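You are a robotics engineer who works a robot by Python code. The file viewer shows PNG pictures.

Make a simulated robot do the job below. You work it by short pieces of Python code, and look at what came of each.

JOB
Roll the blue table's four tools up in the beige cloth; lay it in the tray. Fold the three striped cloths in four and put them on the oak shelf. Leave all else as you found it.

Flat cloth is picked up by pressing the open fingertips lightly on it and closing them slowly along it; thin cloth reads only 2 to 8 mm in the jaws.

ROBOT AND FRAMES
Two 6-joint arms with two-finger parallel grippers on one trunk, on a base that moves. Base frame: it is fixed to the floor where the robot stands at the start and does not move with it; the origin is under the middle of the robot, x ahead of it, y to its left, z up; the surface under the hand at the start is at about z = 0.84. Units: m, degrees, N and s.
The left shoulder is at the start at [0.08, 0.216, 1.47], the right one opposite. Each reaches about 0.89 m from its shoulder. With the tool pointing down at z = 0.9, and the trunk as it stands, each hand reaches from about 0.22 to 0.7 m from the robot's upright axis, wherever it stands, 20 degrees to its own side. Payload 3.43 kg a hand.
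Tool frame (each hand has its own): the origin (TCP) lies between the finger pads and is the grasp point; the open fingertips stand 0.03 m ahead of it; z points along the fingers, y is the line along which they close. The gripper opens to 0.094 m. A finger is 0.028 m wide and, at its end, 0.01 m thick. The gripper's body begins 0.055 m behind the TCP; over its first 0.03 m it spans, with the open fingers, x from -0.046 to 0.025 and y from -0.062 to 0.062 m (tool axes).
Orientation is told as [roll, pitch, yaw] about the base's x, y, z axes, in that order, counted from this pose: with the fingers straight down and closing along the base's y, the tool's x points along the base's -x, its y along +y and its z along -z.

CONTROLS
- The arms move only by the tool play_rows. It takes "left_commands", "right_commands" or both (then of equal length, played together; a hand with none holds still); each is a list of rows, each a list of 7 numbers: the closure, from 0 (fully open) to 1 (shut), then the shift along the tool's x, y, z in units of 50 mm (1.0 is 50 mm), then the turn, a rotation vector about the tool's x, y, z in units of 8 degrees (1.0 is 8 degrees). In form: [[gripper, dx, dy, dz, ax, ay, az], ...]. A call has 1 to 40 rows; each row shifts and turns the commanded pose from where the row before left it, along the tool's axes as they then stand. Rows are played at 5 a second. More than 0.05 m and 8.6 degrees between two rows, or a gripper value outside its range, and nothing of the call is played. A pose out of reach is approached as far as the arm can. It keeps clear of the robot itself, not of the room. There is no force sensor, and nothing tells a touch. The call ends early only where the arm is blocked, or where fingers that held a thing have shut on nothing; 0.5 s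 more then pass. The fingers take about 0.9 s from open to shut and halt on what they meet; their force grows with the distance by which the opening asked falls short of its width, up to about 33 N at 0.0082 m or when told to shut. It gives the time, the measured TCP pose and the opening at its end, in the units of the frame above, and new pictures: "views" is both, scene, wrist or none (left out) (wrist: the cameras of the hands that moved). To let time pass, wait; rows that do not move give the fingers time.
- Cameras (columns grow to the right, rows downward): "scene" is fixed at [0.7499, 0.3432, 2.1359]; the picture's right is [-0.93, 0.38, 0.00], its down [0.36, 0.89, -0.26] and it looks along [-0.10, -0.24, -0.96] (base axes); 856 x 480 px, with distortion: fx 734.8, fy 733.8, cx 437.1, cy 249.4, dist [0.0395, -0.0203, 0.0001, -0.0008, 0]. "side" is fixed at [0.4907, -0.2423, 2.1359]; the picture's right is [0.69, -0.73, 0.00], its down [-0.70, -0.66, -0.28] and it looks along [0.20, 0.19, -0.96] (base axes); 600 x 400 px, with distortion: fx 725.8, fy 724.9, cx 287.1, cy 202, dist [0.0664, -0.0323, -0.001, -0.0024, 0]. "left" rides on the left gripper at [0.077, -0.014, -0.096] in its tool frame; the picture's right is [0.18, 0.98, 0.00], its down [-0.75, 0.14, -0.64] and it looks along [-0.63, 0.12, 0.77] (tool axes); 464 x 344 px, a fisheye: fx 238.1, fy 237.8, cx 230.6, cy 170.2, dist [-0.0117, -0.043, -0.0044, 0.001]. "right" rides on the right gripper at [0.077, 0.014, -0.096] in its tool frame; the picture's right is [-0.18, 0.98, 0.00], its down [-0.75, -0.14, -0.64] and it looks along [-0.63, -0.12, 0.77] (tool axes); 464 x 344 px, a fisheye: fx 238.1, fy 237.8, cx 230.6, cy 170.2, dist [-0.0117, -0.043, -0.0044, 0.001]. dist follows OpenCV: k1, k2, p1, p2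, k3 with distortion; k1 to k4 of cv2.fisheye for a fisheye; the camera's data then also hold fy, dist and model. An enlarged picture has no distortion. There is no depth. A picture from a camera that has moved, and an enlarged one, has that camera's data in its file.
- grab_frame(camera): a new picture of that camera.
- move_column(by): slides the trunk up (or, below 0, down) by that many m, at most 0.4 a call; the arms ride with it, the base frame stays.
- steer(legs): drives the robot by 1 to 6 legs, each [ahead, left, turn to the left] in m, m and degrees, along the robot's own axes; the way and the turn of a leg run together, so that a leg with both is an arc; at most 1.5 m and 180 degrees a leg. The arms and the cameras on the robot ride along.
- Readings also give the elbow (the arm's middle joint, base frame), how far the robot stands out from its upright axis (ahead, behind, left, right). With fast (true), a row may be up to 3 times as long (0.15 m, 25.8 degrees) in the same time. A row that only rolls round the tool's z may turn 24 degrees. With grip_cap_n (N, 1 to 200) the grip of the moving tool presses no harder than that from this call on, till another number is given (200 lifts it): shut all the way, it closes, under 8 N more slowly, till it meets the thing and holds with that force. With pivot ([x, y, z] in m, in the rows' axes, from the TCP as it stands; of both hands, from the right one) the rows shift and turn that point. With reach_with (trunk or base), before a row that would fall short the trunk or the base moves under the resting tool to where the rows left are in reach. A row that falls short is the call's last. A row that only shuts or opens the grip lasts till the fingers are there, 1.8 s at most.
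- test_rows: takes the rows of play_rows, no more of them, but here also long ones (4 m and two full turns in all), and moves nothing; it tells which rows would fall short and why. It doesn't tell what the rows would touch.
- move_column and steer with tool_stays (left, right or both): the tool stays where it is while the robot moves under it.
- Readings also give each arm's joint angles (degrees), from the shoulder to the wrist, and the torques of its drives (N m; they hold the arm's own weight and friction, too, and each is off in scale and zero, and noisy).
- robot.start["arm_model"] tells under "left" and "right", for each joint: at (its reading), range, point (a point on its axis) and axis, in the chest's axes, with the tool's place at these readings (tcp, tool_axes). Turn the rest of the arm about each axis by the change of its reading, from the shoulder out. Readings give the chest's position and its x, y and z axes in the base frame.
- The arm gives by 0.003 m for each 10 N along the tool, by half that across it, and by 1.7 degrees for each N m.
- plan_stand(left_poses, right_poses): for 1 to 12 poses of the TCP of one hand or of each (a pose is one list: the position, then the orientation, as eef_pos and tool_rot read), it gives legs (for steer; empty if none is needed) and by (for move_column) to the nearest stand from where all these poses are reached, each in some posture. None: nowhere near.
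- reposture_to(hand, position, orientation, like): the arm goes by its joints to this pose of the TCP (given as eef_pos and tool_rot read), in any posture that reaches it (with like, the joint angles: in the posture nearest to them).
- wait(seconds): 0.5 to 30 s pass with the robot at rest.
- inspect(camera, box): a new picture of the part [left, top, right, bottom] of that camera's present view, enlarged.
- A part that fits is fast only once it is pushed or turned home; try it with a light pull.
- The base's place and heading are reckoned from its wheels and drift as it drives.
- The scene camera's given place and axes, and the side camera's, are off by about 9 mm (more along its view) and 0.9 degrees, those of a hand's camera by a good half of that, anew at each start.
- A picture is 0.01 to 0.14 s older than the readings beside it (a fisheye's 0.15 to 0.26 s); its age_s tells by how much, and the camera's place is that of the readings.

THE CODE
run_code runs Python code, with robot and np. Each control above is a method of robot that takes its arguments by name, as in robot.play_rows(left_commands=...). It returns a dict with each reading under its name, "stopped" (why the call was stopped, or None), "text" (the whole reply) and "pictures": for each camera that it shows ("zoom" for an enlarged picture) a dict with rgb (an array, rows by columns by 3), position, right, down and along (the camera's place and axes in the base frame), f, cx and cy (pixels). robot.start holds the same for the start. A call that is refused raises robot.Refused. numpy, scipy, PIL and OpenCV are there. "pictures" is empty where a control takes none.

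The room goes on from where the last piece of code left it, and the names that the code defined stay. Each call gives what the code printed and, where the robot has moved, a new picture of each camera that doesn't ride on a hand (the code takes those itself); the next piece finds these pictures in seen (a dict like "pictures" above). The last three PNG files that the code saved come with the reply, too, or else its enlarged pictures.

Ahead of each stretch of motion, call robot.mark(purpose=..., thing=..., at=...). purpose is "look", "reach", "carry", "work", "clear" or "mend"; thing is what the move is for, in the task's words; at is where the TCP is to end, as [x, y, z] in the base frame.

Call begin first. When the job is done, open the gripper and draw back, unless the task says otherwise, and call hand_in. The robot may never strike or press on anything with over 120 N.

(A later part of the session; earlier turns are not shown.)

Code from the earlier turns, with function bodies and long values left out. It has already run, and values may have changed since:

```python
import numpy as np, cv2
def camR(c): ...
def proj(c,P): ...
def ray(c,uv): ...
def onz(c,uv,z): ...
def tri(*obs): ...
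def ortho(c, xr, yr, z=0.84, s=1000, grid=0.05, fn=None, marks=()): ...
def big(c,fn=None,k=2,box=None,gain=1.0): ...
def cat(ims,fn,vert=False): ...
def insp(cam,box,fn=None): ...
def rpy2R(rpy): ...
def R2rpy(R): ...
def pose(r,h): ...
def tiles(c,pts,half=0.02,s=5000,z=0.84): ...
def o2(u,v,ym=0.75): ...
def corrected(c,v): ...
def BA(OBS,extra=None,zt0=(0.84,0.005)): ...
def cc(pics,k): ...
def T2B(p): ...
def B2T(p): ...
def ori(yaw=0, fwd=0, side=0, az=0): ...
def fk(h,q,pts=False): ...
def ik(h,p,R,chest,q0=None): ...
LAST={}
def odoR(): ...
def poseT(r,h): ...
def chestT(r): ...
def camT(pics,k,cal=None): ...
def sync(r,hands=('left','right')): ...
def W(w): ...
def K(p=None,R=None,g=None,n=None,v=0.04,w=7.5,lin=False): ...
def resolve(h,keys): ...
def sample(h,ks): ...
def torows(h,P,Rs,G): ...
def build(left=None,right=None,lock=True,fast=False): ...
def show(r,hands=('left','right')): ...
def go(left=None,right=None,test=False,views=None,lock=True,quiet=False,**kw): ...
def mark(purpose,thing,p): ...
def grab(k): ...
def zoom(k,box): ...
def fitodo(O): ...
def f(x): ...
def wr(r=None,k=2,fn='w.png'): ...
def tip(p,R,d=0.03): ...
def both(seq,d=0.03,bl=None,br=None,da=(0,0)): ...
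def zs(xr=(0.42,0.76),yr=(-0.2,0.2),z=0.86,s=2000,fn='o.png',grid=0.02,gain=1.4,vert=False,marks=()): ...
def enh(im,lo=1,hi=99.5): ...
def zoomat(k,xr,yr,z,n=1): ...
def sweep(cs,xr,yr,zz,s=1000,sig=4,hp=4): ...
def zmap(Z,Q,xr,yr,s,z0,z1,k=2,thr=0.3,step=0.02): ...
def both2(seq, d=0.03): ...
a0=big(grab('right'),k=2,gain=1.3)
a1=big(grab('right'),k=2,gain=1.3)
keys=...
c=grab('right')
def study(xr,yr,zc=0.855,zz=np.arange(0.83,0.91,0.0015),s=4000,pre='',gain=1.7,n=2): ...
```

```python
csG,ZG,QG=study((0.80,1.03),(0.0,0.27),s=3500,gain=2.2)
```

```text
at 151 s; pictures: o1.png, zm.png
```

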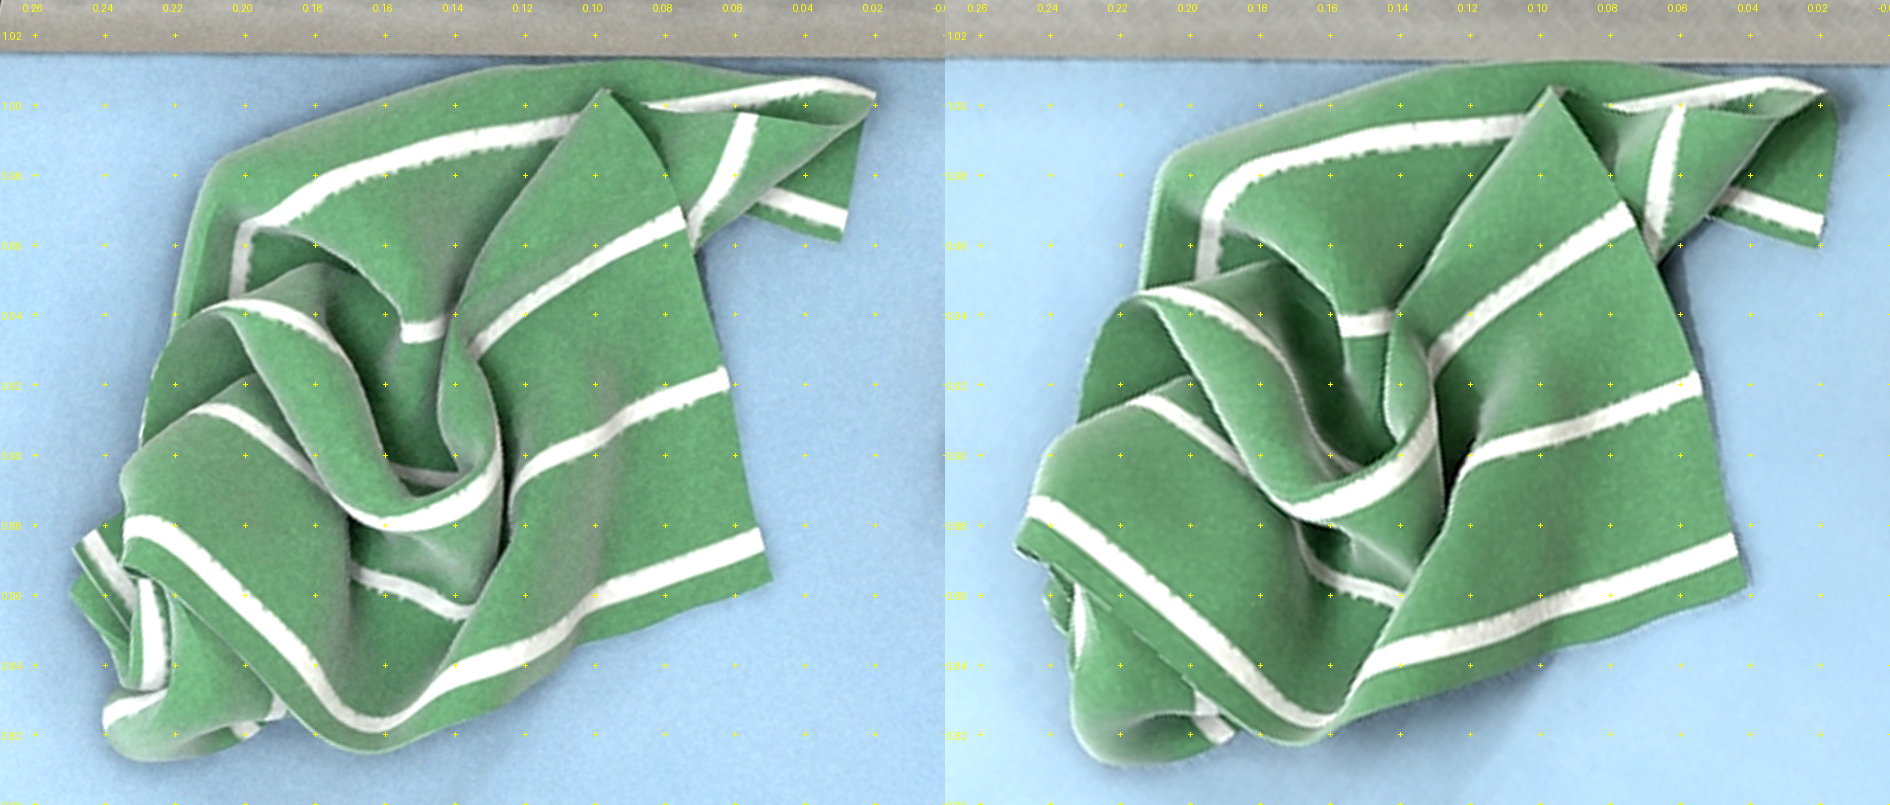

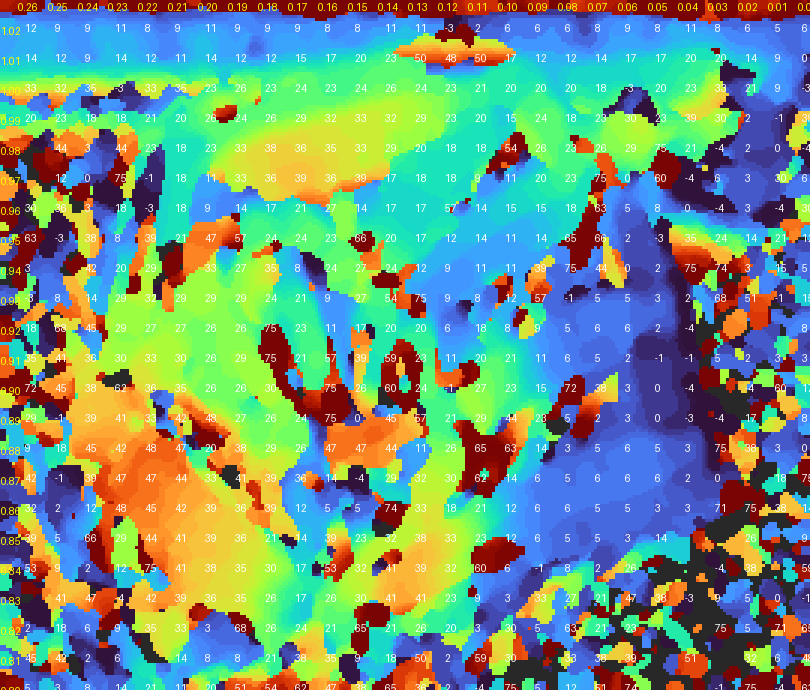

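```python
xr=(0.75,1.0); yr=(0.35,0.62)
c=zoomat('side',xr,yr,(0.84,0.89),n=2); c1=zoomat('scene',xr,yr,(0.84,0.89),n=2)
cat([enh(ortho(x,xr,yr,z=0.855,s=3500,grid=0.02)) for x in (c,c1)],'o1.png')
z=zoom('left',(330,100,464,270)); enh(z['rgb']).resize((1000,int(1000*z['rgb'].shape[0]/z['rgb'].shape[1]))).rotate(0).save('z1.png')
for cz in (1.25,1.30,1.35,1.40):
    ch=(np.array([0.127,0,cz]),np.eye(3)); s=''
    for a in (0.5,0.55,0.6,0.65,0.7,0.75,0.8,0.83,0.86):
        q,e,el=ik('left',(a,0.15,0.87),ori(-90),ch,q0=[-10,20,0,70,0,-90,-70]); s+=' %.2f:%s'%(a,'ok(%d,%.2f)'%(q[5],el[2]) if e<1e-3 else '--')
    print(cz,s)
```

```text
1.25  0.50:-- 0.55:-- 0.60:-- 0.65:-- 0.70:-- 0.75:ok(-114,0.98) 0.80:ok(-106,1.02) 0.83:ok(-100,1.06) 0.86:ok(-88,1.12)
1.3  0.50:-- 0.55:-- 0.60:-- 0.65:-- 0.70:ok(-112,0.99) 0.75:ok(-106,1.02) 0.80:ok(-98,1.06) 0.83:ok(-90,1.11) 0.86:--
1.35  0.50:ok(-112,0.99) 0.55:ok(-112,0.99) 0.60:ok(-110,1.00) 0.65:ok(-108,1.01) 0.70:ok(-104,1.03) 0.75:ok(-98,1.07) 0.80:ok(-89,1.12) 0.83:ok(-72,1.20) 0.86:--
1.4  0.50:ok(-103,1.04) 0.55:ok(-103,1.04) 0.60:ok(-102,1.04) 0.65:ok(-99,1.06) 0.70:ok(-95,1.08) 0.75:ok(-88,1.12) 0.80:ok(-74,1.19) 0.83:-- 0.86:--
at 151 s; pictures: o1.png, z1.png
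```

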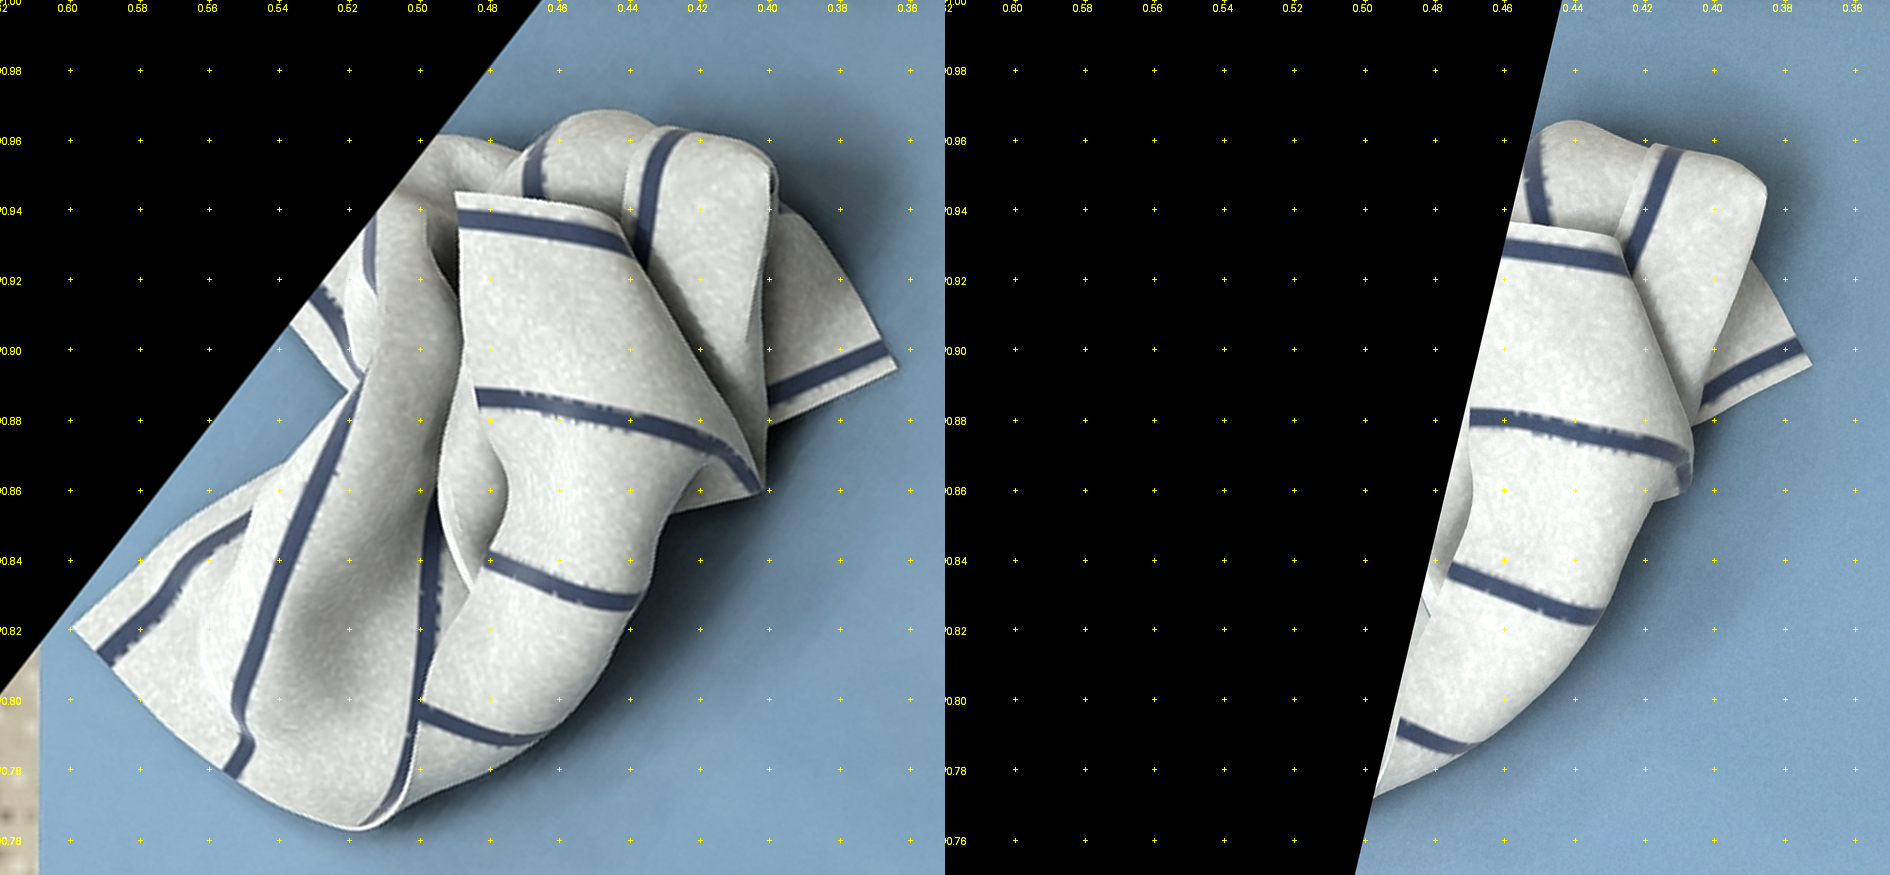

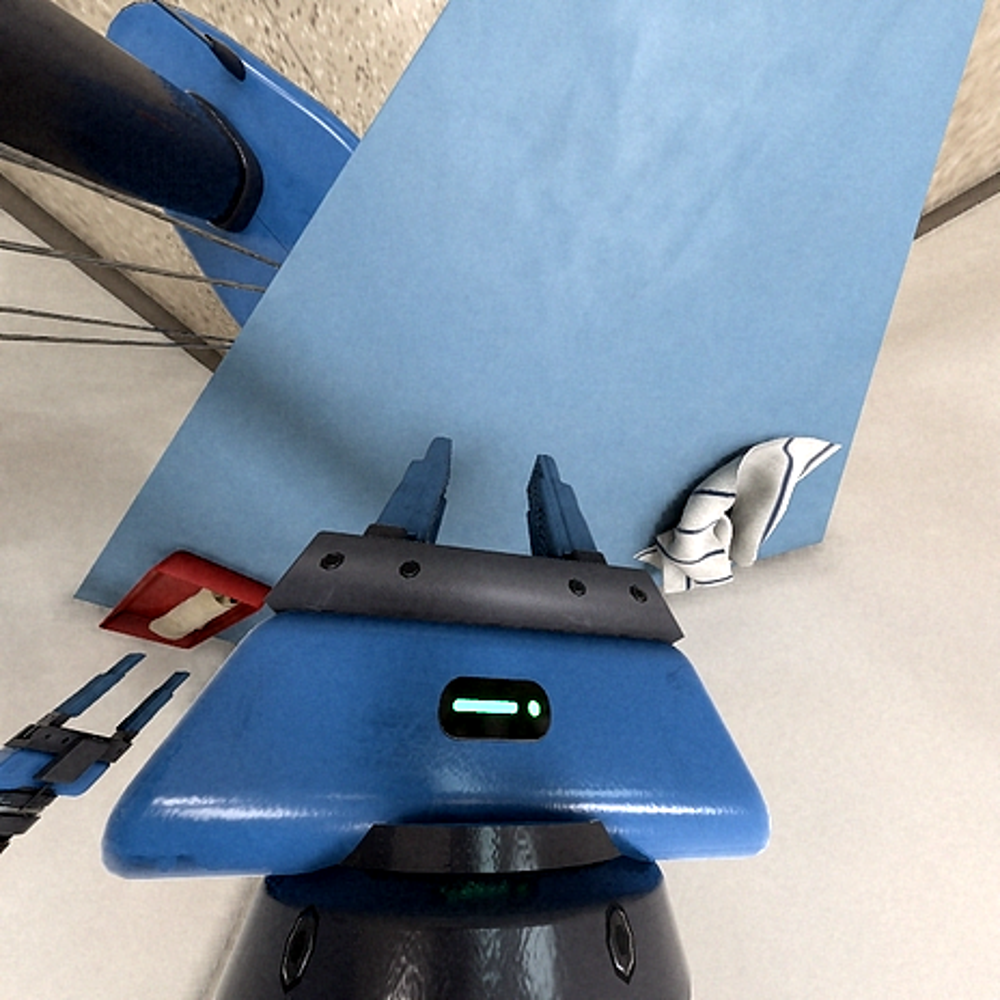

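```python
ZC_=0.8415
def low_tcp(c,R,z):
    # TCP so that the lowest fingertip corner (mid between the jaws) is at (c[0],c[1],z)
    sx=-np.sign(R[2,0]) if abs(R[2,0])>0.03 else 0
    return np.array([c[0],c[1],z])-0.03*R[:,2]-sx*0.014*R[:,0]
def reach(h,p,R,cz=None,cb=None,ca=None):
    cp,cR=chestT(LAST['r']); cp=cp.copy()
    if cz: cp[2]=cz
    if cb is not None: cp[1]=cb
    if ca is not None: cp[0]=ca
    best=None
    for j7 in (0,-90,90):
        q,e,el=ik(h,p,R,(cp,cR),q0=[0,20,0,70,0,-70,j7])
        if best is None or e<best[1]-1e-4: best=(q,e,el)
    print(h,np.round(p,3),'q',np.round(best[0]).astype(int),'e %.4f'%best[1],'elbow',np.round(best[2],2)); return best
RA=ori(7,19,az=7); cA=(0.874,0.067); pA=low_tcp(cA,RA,ZC_-0.0015)
reach('left',pA,RA,cz=1.35); reach('right',(0.68,-0.2,0.96),ori(45,15),cz=1.35)
mark('reach','green striped cloth (corner)',pA)
L=[K((0.70,0.22,1.01),ori(-20,10),W(0.034),n=4),K(pA+[-0.012,0.003,0.09+0.035],RA,n=6)]
Rr=[K((0.62,-0.30,1.03),ori(60,12),W(0.04),n=4),K((0.66,-0.20,1.05),ori(45,18),W(0.032),n=6)]
go(left=L,right=Rr,test=True)
r=go(left=L,right=Rr)
r=robot.move_column(by=-0.09); sync(r); show(r)
c=grab('left'); big(c,'w.png',k=2,gain=1.5)
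enh(ortho(c,(0.82,0.94),(0.0,0.14),z=0.842,s=6000,grid=0.01)).save('o1.png')
```

```text
left [0.877 0.067 0.873] q [-14  60   0  12  -8 -54  25] e 0.0020 elbow [0.53 0.13 1.2 ]
right [ 0.68 -0.2   0.96] q [  -2   16    0  107   -1 -109  -43] e 0.0000 elbow [ 0.34 -0.21  1.01]
rows 10
every row is in reach
rows 10 t=153.9 stopped=None chest=[ 0.126 -0.001  1.44 ]
 left p=[0.8656 0.0708 0.9977] err_mm=[ 0.2  0.3 -0.2] ang=0.2 w=0.0344 q=[-14, 48, 0, 42, -7, -73, 22] tq=[0.39, 26.21, 0.24, 7.38, -0.02, 0.21, -0.09]
 right p=[ 0.6598 -0.2005  1.05  ] err_mm=[-0.2 -0.5  0. ] ang=0.1 w=0.0332 q=[-2, 12, 0, 113, -1, -107, -43] tq=[1.27, 11.78, 0.27, 7.08, -0.1, 0.25, 0.0]
t=155.6 stopped=None chest=[ 0.126 -0.001  1.35 ]
 left p=[0.866  0.0708 0.9077] err_mm=[0. 0. 0.] ang=0.0 w=0.0344 q=[-14, 48, 0, 42, -7, -73, 22] tq=[-0.12, 27.15, -0.1, 6.87, -0.17, 0.18, 0.03]
 right p=[ 0.6605 -0.2003  0.9602] err_mm=[0. 0. 0.] ang=0.0 w=0.0332 q=[-2, 12, 0, 113, -1, -107, -43] tq=[1.42, 11.39, 0.34, 6.54, -0.01, 0.25, -0.03]
at 156 s; pictures: scene, side, w.png, o1.png
```

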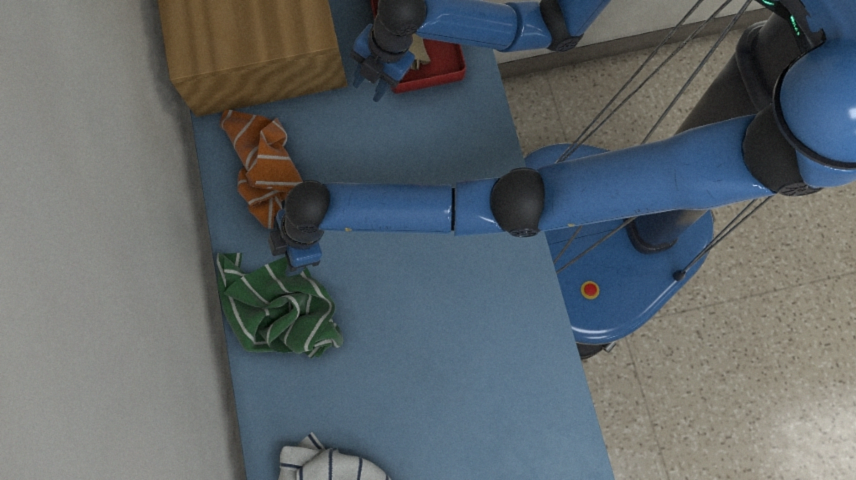

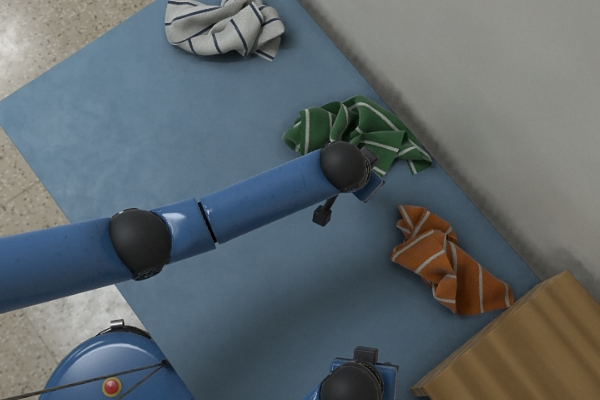

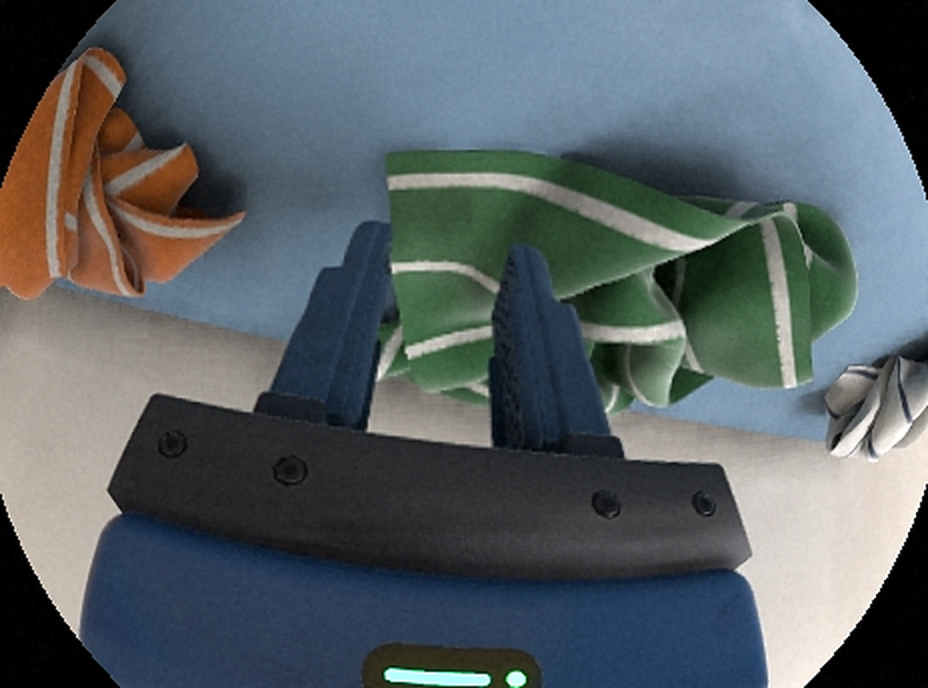

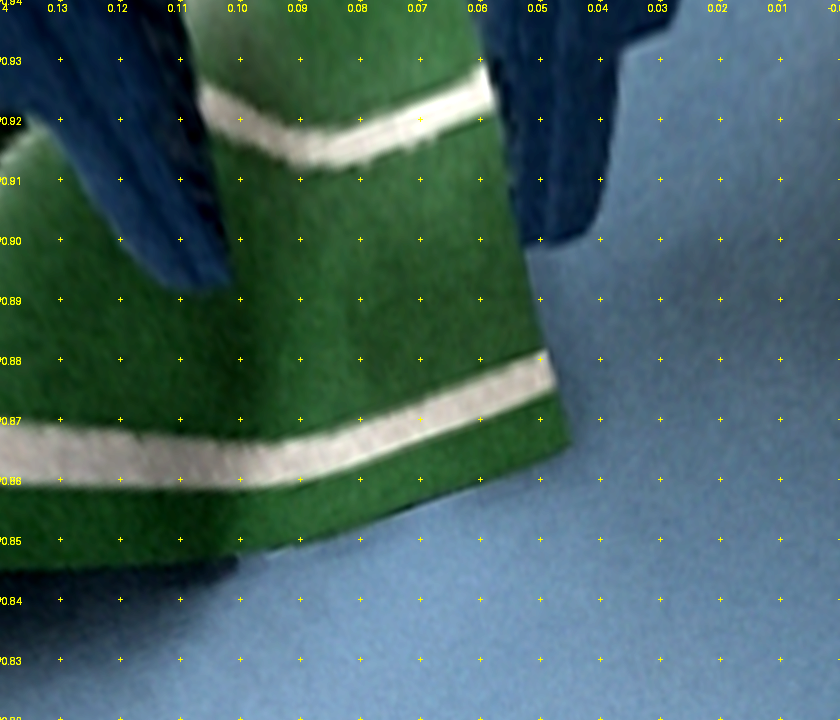

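```python
RA=ori(8,21.5,az=8); pA=low_tcp((0.871,0.0685),RA,ZC_-0.0012)
keys=[K(pA+[-0.002,0,0.012],RA,W(0.033),n=2),K(pA,n=2)]
go(left=keys,test=True)
r=go(left=keys)
a0=big(grab('left'),k=2,gain=1.5)
mark('work','green striped cloth (pinch the corner)',pA)
r=go(left=[K(g=1,n=6)])
cat([a0,big(grab('left'),k=2,gain=1.5)],'w.png')
```

```text
rows 4
every row is in reach
rows 4 t=157.2 stopped=None chest=[ 0.126 -0.001  1.35 ]
 left p=[0.8732 0.0682 0.8749] err_mm=[ 0.2 -0.5  1.6] ang=0.3 w=0.0326 q=[-15, 51, 0, 31, -9, -61, 26] tq=[-0.37, 24.01, 0.15, 6.06, 0.0, 0.09, -0.03]
rows 6 t=159.6 stopped=None chest=[ 0.126 -0.001  1.35 ]
 left p=[0.8732 0.0683 0.8749] err_mm=[ 0.2 -0.4  1.6] ang=0.3 w=0.0022 q=[-15, 51, 0, 30, -9, -61, 26] tq=[-0.08, 23.76, 0.03, 6.03, 0.04, 0.07, 0.04]
at 160 s; pictures: scene, side, w.png
```

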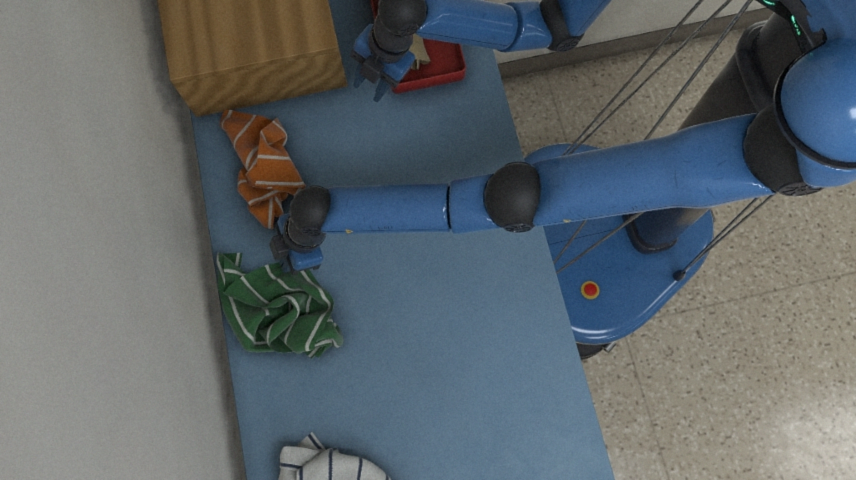

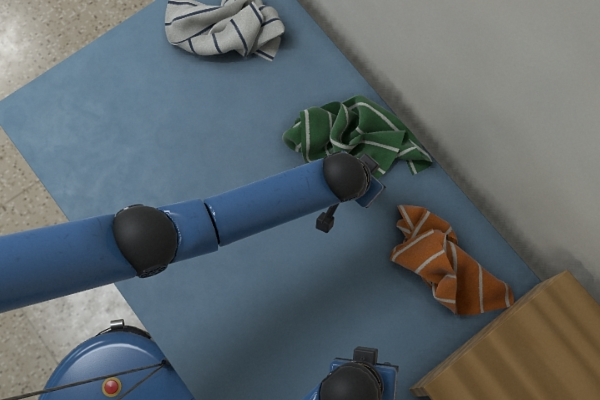

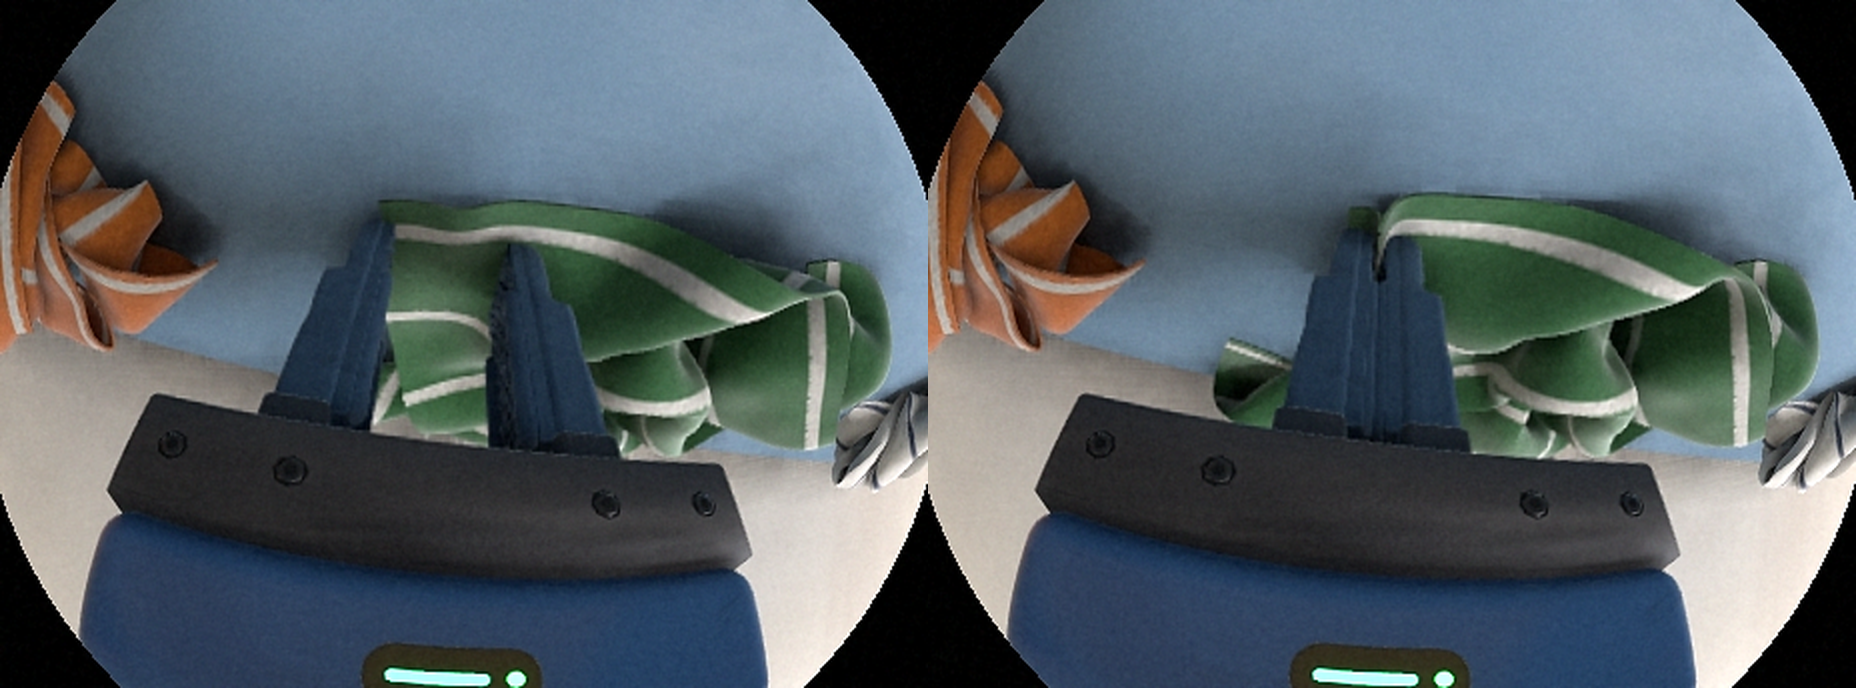

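```python
mark('work','green striped cloth (draw it out)',(0.56,0.10,0.99))
keys=[K((0.855,0.069,0.915),ori(6,23,az=6),n=2),K((0.74,0.08,1.01),ori(-5,28),n=5),K((0.56,0.10,1.00),ori(-25,30),n=6)]
go(left=keys,test=True)
r=go(left=keys)
wr(); zs(z=0.845,xr=(0.5,1.02),yr=(-0.1,0.35),gain=1.7,s=1800)
```

```text
rows 13
every row is in reach
rows 13 t=162.8 stopped=None chest=[ 0.127 -0.001  1.35 ]
 left p=[0.5612 0.1001 1.0003] err_mm=[1.2 0.1 0.3] ang=0.3 w=0.0022 q=[-24, -2, 0, 136, -12, -106, -7] tq=[0.11, 8.79, 0.19, 5.96, -0.13, 0.24, -0.08]
at 163 s; pictures: scene, side, w.png, o.png
```

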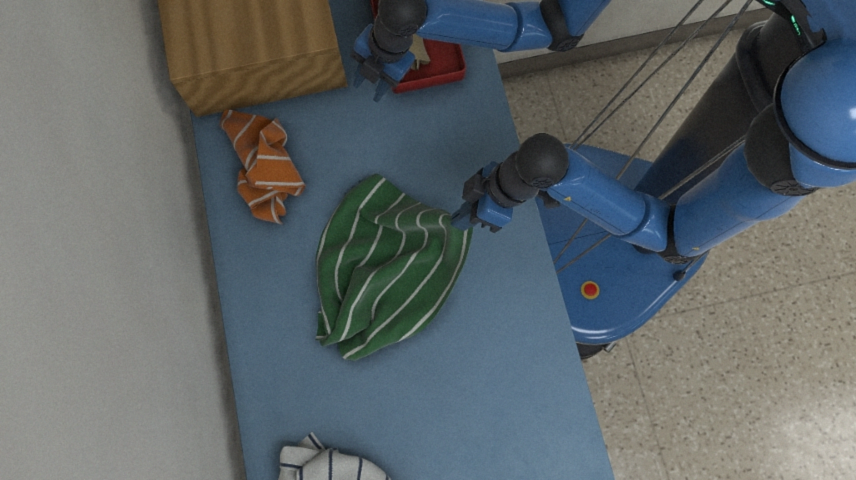

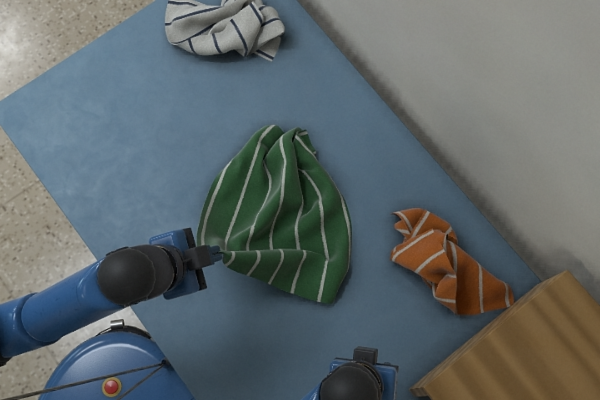

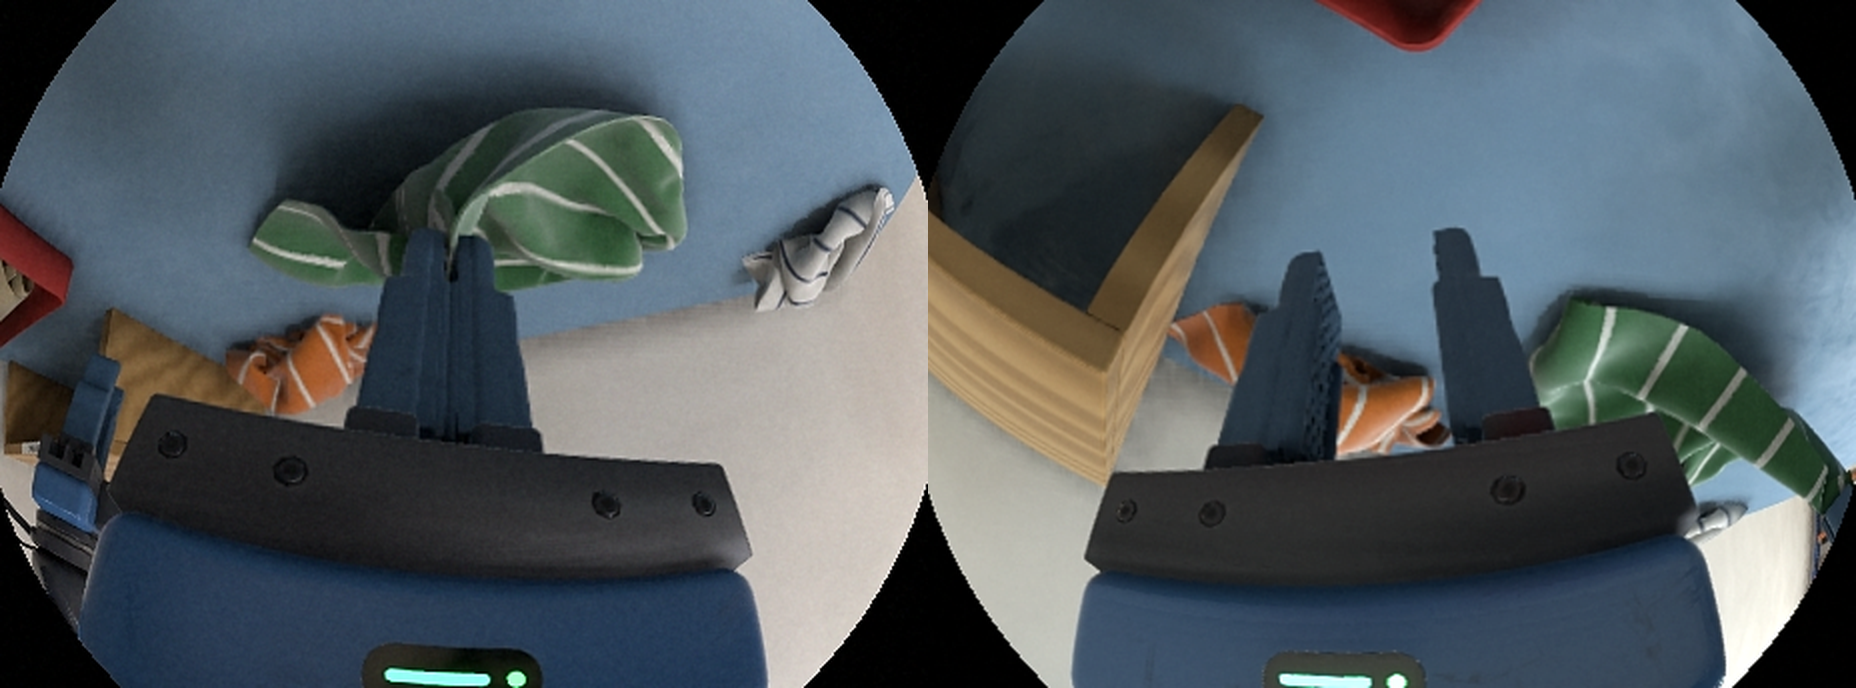

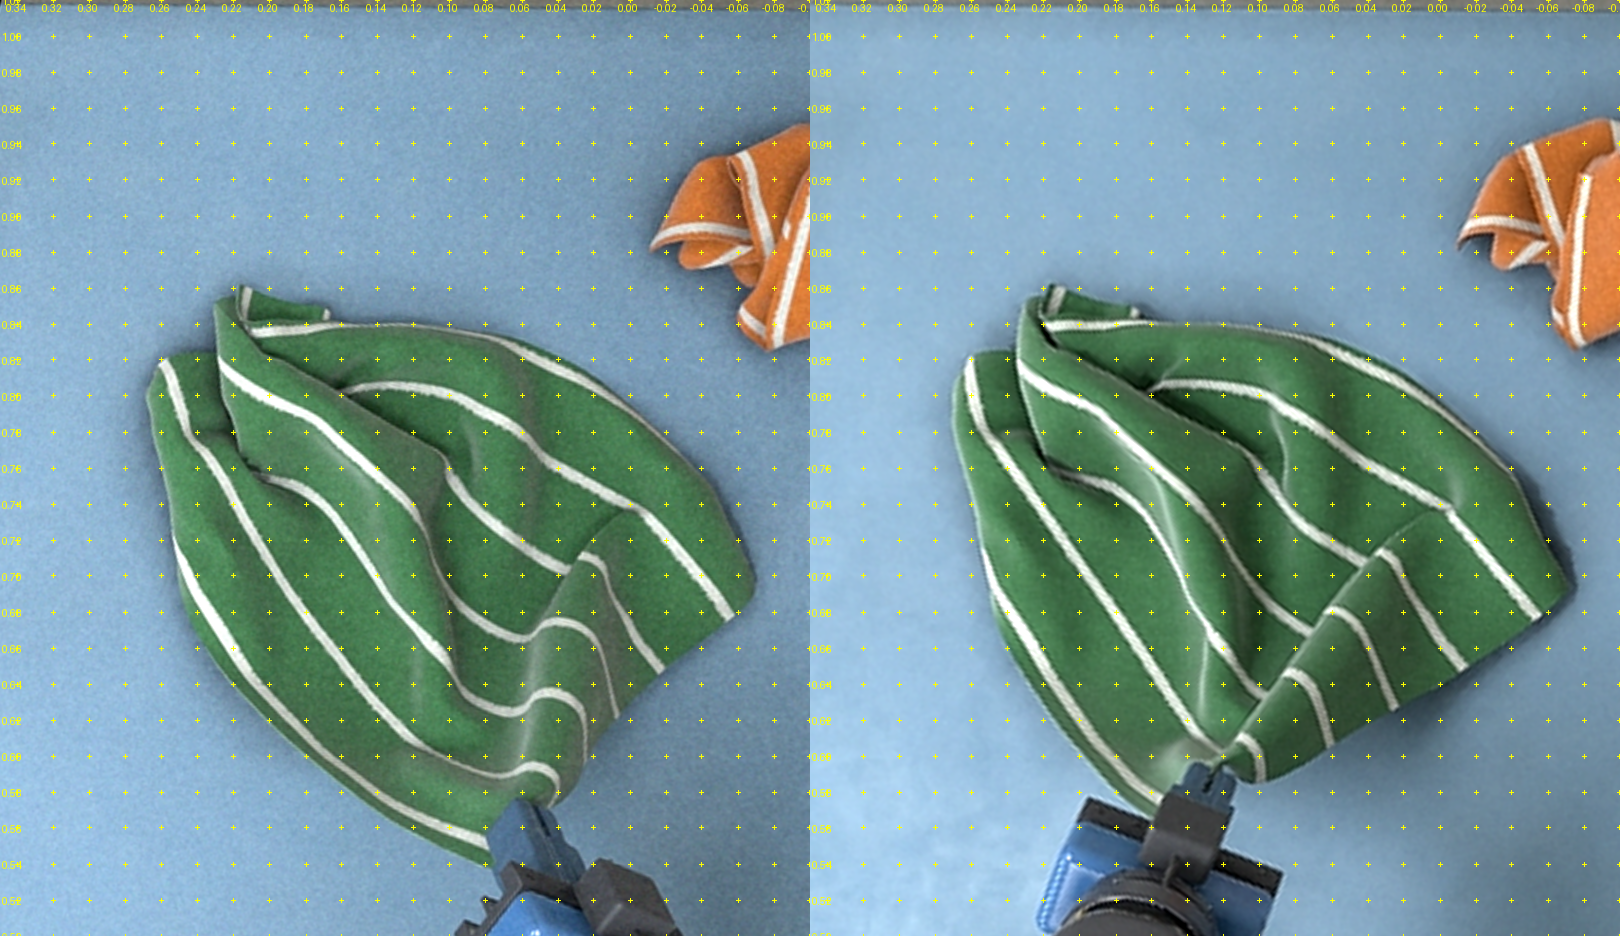

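```python
import inspect as _i
import os
print(os.getcwd(), os.listdir('.'))
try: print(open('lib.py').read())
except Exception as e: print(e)
zs((0.42,1.03),(-0.3,0.62),z=0.845,s=1100,grid=0.05,fn='o.png')
wr()
```

```text
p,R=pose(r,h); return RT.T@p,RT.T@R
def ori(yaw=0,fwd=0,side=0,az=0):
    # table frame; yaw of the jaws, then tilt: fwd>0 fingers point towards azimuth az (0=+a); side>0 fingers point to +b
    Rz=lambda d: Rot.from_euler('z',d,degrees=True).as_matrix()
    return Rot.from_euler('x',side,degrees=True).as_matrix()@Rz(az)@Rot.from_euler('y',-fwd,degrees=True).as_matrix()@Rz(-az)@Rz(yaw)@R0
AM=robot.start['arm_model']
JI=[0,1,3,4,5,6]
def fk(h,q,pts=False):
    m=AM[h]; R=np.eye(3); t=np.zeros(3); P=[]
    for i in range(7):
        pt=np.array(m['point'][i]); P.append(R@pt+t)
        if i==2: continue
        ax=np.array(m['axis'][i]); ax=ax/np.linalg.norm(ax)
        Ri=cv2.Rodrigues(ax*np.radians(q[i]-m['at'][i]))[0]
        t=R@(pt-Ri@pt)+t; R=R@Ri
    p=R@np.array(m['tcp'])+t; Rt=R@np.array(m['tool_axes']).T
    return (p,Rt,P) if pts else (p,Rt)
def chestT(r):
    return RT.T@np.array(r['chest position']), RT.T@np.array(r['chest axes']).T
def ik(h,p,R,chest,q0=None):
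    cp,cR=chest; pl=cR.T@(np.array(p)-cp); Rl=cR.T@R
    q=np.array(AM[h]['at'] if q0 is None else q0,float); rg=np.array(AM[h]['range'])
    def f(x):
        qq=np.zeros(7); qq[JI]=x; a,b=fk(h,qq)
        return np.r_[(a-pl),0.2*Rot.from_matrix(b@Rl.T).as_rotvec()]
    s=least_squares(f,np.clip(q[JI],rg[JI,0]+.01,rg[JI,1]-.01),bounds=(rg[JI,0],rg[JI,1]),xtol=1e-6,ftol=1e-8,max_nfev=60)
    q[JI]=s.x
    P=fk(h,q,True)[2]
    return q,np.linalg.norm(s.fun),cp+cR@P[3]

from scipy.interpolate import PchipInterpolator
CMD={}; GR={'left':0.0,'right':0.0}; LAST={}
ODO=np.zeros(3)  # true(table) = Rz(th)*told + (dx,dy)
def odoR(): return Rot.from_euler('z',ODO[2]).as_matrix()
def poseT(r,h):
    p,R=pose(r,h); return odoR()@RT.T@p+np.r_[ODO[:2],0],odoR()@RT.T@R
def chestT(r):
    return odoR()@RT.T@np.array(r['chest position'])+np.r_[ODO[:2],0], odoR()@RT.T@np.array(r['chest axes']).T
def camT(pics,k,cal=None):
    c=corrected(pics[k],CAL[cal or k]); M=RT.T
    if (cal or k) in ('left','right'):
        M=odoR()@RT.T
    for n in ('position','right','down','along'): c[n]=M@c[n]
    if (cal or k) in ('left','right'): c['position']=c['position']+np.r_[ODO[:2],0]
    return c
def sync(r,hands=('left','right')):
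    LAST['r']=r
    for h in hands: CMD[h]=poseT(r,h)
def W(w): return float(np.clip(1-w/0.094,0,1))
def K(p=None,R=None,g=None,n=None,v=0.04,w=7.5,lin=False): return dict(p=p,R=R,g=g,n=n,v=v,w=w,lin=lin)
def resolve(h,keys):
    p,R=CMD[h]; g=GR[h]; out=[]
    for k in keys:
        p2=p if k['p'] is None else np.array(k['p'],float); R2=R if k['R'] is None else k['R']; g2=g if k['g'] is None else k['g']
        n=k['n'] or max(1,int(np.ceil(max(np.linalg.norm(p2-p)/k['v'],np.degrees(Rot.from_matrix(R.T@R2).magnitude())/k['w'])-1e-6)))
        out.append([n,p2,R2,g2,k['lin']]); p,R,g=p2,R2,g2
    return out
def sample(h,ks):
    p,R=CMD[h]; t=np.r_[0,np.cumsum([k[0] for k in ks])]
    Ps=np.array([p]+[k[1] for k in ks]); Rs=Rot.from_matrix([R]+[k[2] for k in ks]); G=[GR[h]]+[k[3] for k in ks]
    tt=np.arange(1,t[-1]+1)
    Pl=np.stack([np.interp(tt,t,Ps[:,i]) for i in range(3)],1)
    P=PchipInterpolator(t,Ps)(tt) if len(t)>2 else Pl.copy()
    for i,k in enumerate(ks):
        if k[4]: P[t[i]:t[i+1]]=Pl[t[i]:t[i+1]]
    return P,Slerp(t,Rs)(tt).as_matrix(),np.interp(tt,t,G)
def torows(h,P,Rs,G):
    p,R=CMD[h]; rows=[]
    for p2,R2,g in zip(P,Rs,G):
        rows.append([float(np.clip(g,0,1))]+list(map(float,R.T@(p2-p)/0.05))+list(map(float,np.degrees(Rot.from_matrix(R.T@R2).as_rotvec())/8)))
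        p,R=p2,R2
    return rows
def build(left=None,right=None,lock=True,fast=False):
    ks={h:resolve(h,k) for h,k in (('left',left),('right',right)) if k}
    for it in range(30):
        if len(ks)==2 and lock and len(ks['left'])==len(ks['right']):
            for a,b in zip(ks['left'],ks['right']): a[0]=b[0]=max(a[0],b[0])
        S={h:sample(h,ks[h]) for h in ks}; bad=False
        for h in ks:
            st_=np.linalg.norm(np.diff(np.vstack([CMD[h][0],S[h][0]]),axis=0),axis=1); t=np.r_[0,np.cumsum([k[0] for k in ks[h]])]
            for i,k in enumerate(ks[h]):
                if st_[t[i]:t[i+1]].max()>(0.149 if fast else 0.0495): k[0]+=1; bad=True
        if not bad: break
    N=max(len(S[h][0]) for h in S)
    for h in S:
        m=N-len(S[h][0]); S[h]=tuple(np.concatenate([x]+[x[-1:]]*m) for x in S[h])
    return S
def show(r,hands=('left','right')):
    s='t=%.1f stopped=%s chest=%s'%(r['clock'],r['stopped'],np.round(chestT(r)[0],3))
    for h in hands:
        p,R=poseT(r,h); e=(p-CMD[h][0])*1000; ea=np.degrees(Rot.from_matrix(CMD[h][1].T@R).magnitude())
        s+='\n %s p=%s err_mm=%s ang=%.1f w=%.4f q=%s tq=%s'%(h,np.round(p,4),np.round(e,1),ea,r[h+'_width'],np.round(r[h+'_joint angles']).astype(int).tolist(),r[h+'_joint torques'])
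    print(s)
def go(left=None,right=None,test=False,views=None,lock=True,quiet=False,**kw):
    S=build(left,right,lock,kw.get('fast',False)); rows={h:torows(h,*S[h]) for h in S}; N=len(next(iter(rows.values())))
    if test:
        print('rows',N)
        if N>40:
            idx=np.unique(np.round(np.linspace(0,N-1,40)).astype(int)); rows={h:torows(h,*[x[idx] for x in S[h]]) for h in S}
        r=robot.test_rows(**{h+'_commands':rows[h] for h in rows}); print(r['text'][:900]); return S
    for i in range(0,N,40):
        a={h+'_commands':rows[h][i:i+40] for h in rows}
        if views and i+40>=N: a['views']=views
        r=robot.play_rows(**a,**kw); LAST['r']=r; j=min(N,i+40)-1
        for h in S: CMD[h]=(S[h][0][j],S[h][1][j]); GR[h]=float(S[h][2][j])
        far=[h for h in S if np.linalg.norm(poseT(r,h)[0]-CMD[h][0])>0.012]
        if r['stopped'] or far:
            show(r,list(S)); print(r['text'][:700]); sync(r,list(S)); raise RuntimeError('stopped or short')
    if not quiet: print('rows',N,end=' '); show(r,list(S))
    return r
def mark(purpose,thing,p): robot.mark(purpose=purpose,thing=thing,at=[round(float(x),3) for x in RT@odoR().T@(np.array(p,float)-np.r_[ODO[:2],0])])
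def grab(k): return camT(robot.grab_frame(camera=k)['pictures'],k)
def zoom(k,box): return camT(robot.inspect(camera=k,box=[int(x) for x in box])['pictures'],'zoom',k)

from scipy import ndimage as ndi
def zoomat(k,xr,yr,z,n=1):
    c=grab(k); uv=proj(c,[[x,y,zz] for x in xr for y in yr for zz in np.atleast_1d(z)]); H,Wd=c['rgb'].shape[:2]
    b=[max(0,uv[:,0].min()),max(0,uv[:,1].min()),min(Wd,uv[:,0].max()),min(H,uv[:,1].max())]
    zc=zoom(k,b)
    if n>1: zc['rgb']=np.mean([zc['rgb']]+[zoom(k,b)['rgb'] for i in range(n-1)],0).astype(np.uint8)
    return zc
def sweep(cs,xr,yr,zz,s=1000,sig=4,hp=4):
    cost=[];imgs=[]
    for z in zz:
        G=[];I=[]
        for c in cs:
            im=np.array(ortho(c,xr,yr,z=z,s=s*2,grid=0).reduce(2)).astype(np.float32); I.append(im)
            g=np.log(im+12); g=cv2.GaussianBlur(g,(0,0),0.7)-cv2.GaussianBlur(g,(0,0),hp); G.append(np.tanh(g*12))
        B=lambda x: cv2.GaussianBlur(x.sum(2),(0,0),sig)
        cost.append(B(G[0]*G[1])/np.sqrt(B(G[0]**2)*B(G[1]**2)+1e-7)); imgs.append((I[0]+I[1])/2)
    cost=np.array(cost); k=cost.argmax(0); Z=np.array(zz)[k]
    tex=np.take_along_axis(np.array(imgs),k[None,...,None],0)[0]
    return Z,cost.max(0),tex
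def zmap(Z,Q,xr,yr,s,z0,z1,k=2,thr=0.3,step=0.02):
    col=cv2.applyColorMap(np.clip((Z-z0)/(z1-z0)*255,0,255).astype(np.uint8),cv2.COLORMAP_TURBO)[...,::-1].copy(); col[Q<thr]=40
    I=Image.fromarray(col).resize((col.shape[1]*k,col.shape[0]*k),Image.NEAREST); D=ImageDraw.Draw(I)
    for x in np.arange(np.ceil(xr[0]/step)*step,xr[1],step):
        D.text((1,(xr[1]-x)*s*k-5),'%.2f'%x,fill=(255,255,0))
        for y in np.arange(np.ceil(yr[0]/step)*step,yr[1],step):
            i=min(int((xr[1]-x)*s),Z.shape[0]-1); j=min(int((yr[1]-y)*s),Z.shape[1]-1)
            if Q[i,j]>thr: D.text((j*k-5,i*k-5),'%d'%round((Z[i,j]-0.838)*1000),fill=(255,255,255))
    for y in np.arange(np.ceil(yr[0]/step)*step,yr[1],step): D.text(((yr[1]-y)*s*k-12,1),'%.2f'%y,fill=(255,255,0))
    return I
at 163 s; pictures: w.png
```

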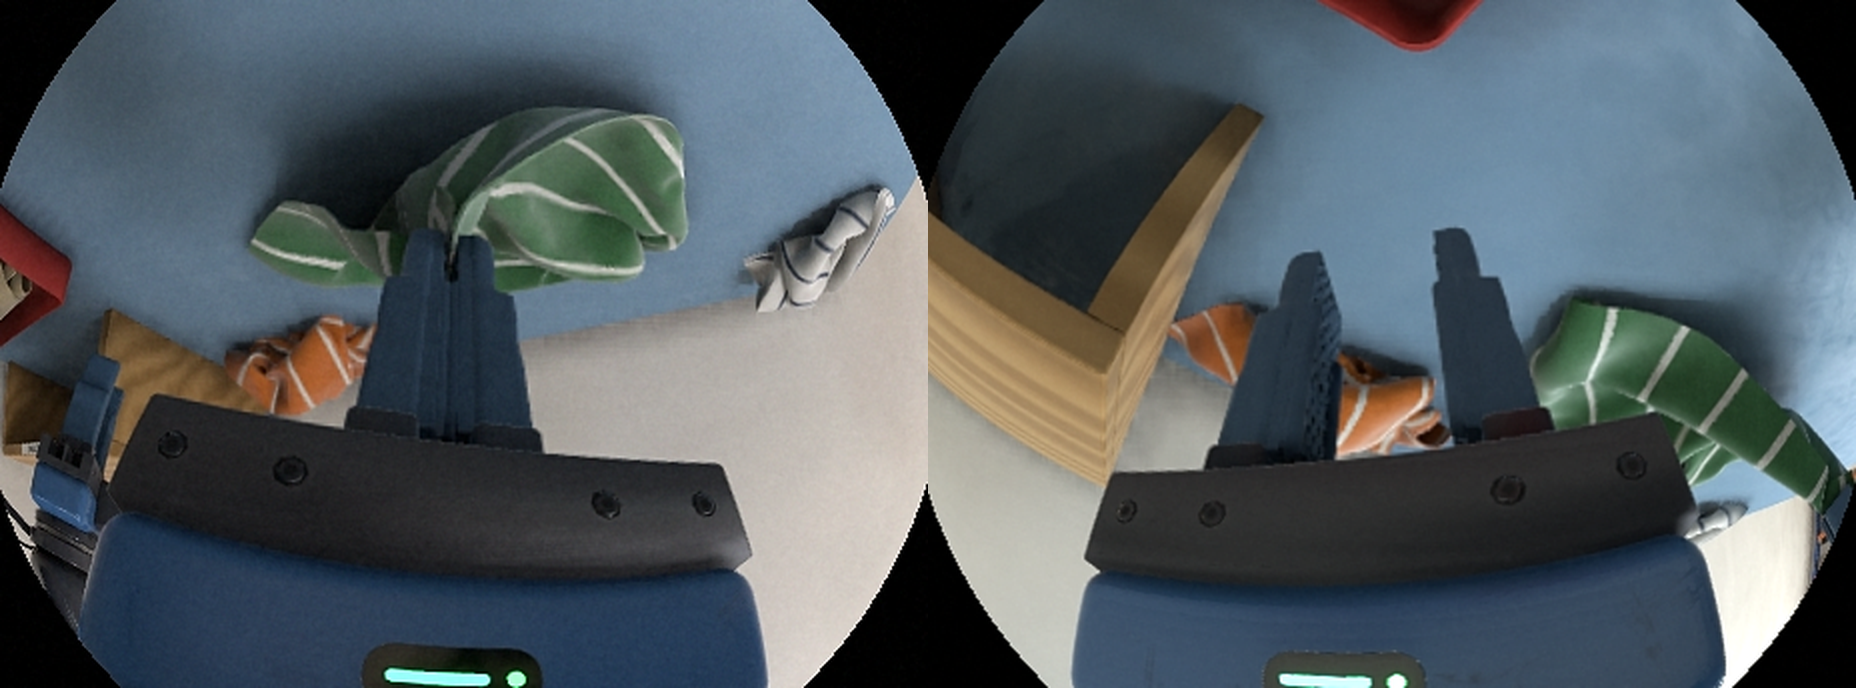

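View o.png

```text
The path o.png is not an absolute path, it should start with `/`. Maybe you meant /o.png?
```

```python
print(os.getcwd())
zs((0.42,1.03),(-0.3,0.62),z=0.845,s=1100,grid=0.05,fn='o.png')
cs,Z,Q=study((0.60,0.90),(-0.12,0.30),zc=0.85,s=3000)
```

```text
/workdir/runs/start0
at 163 s; pictures: o1.png, zm.png
```

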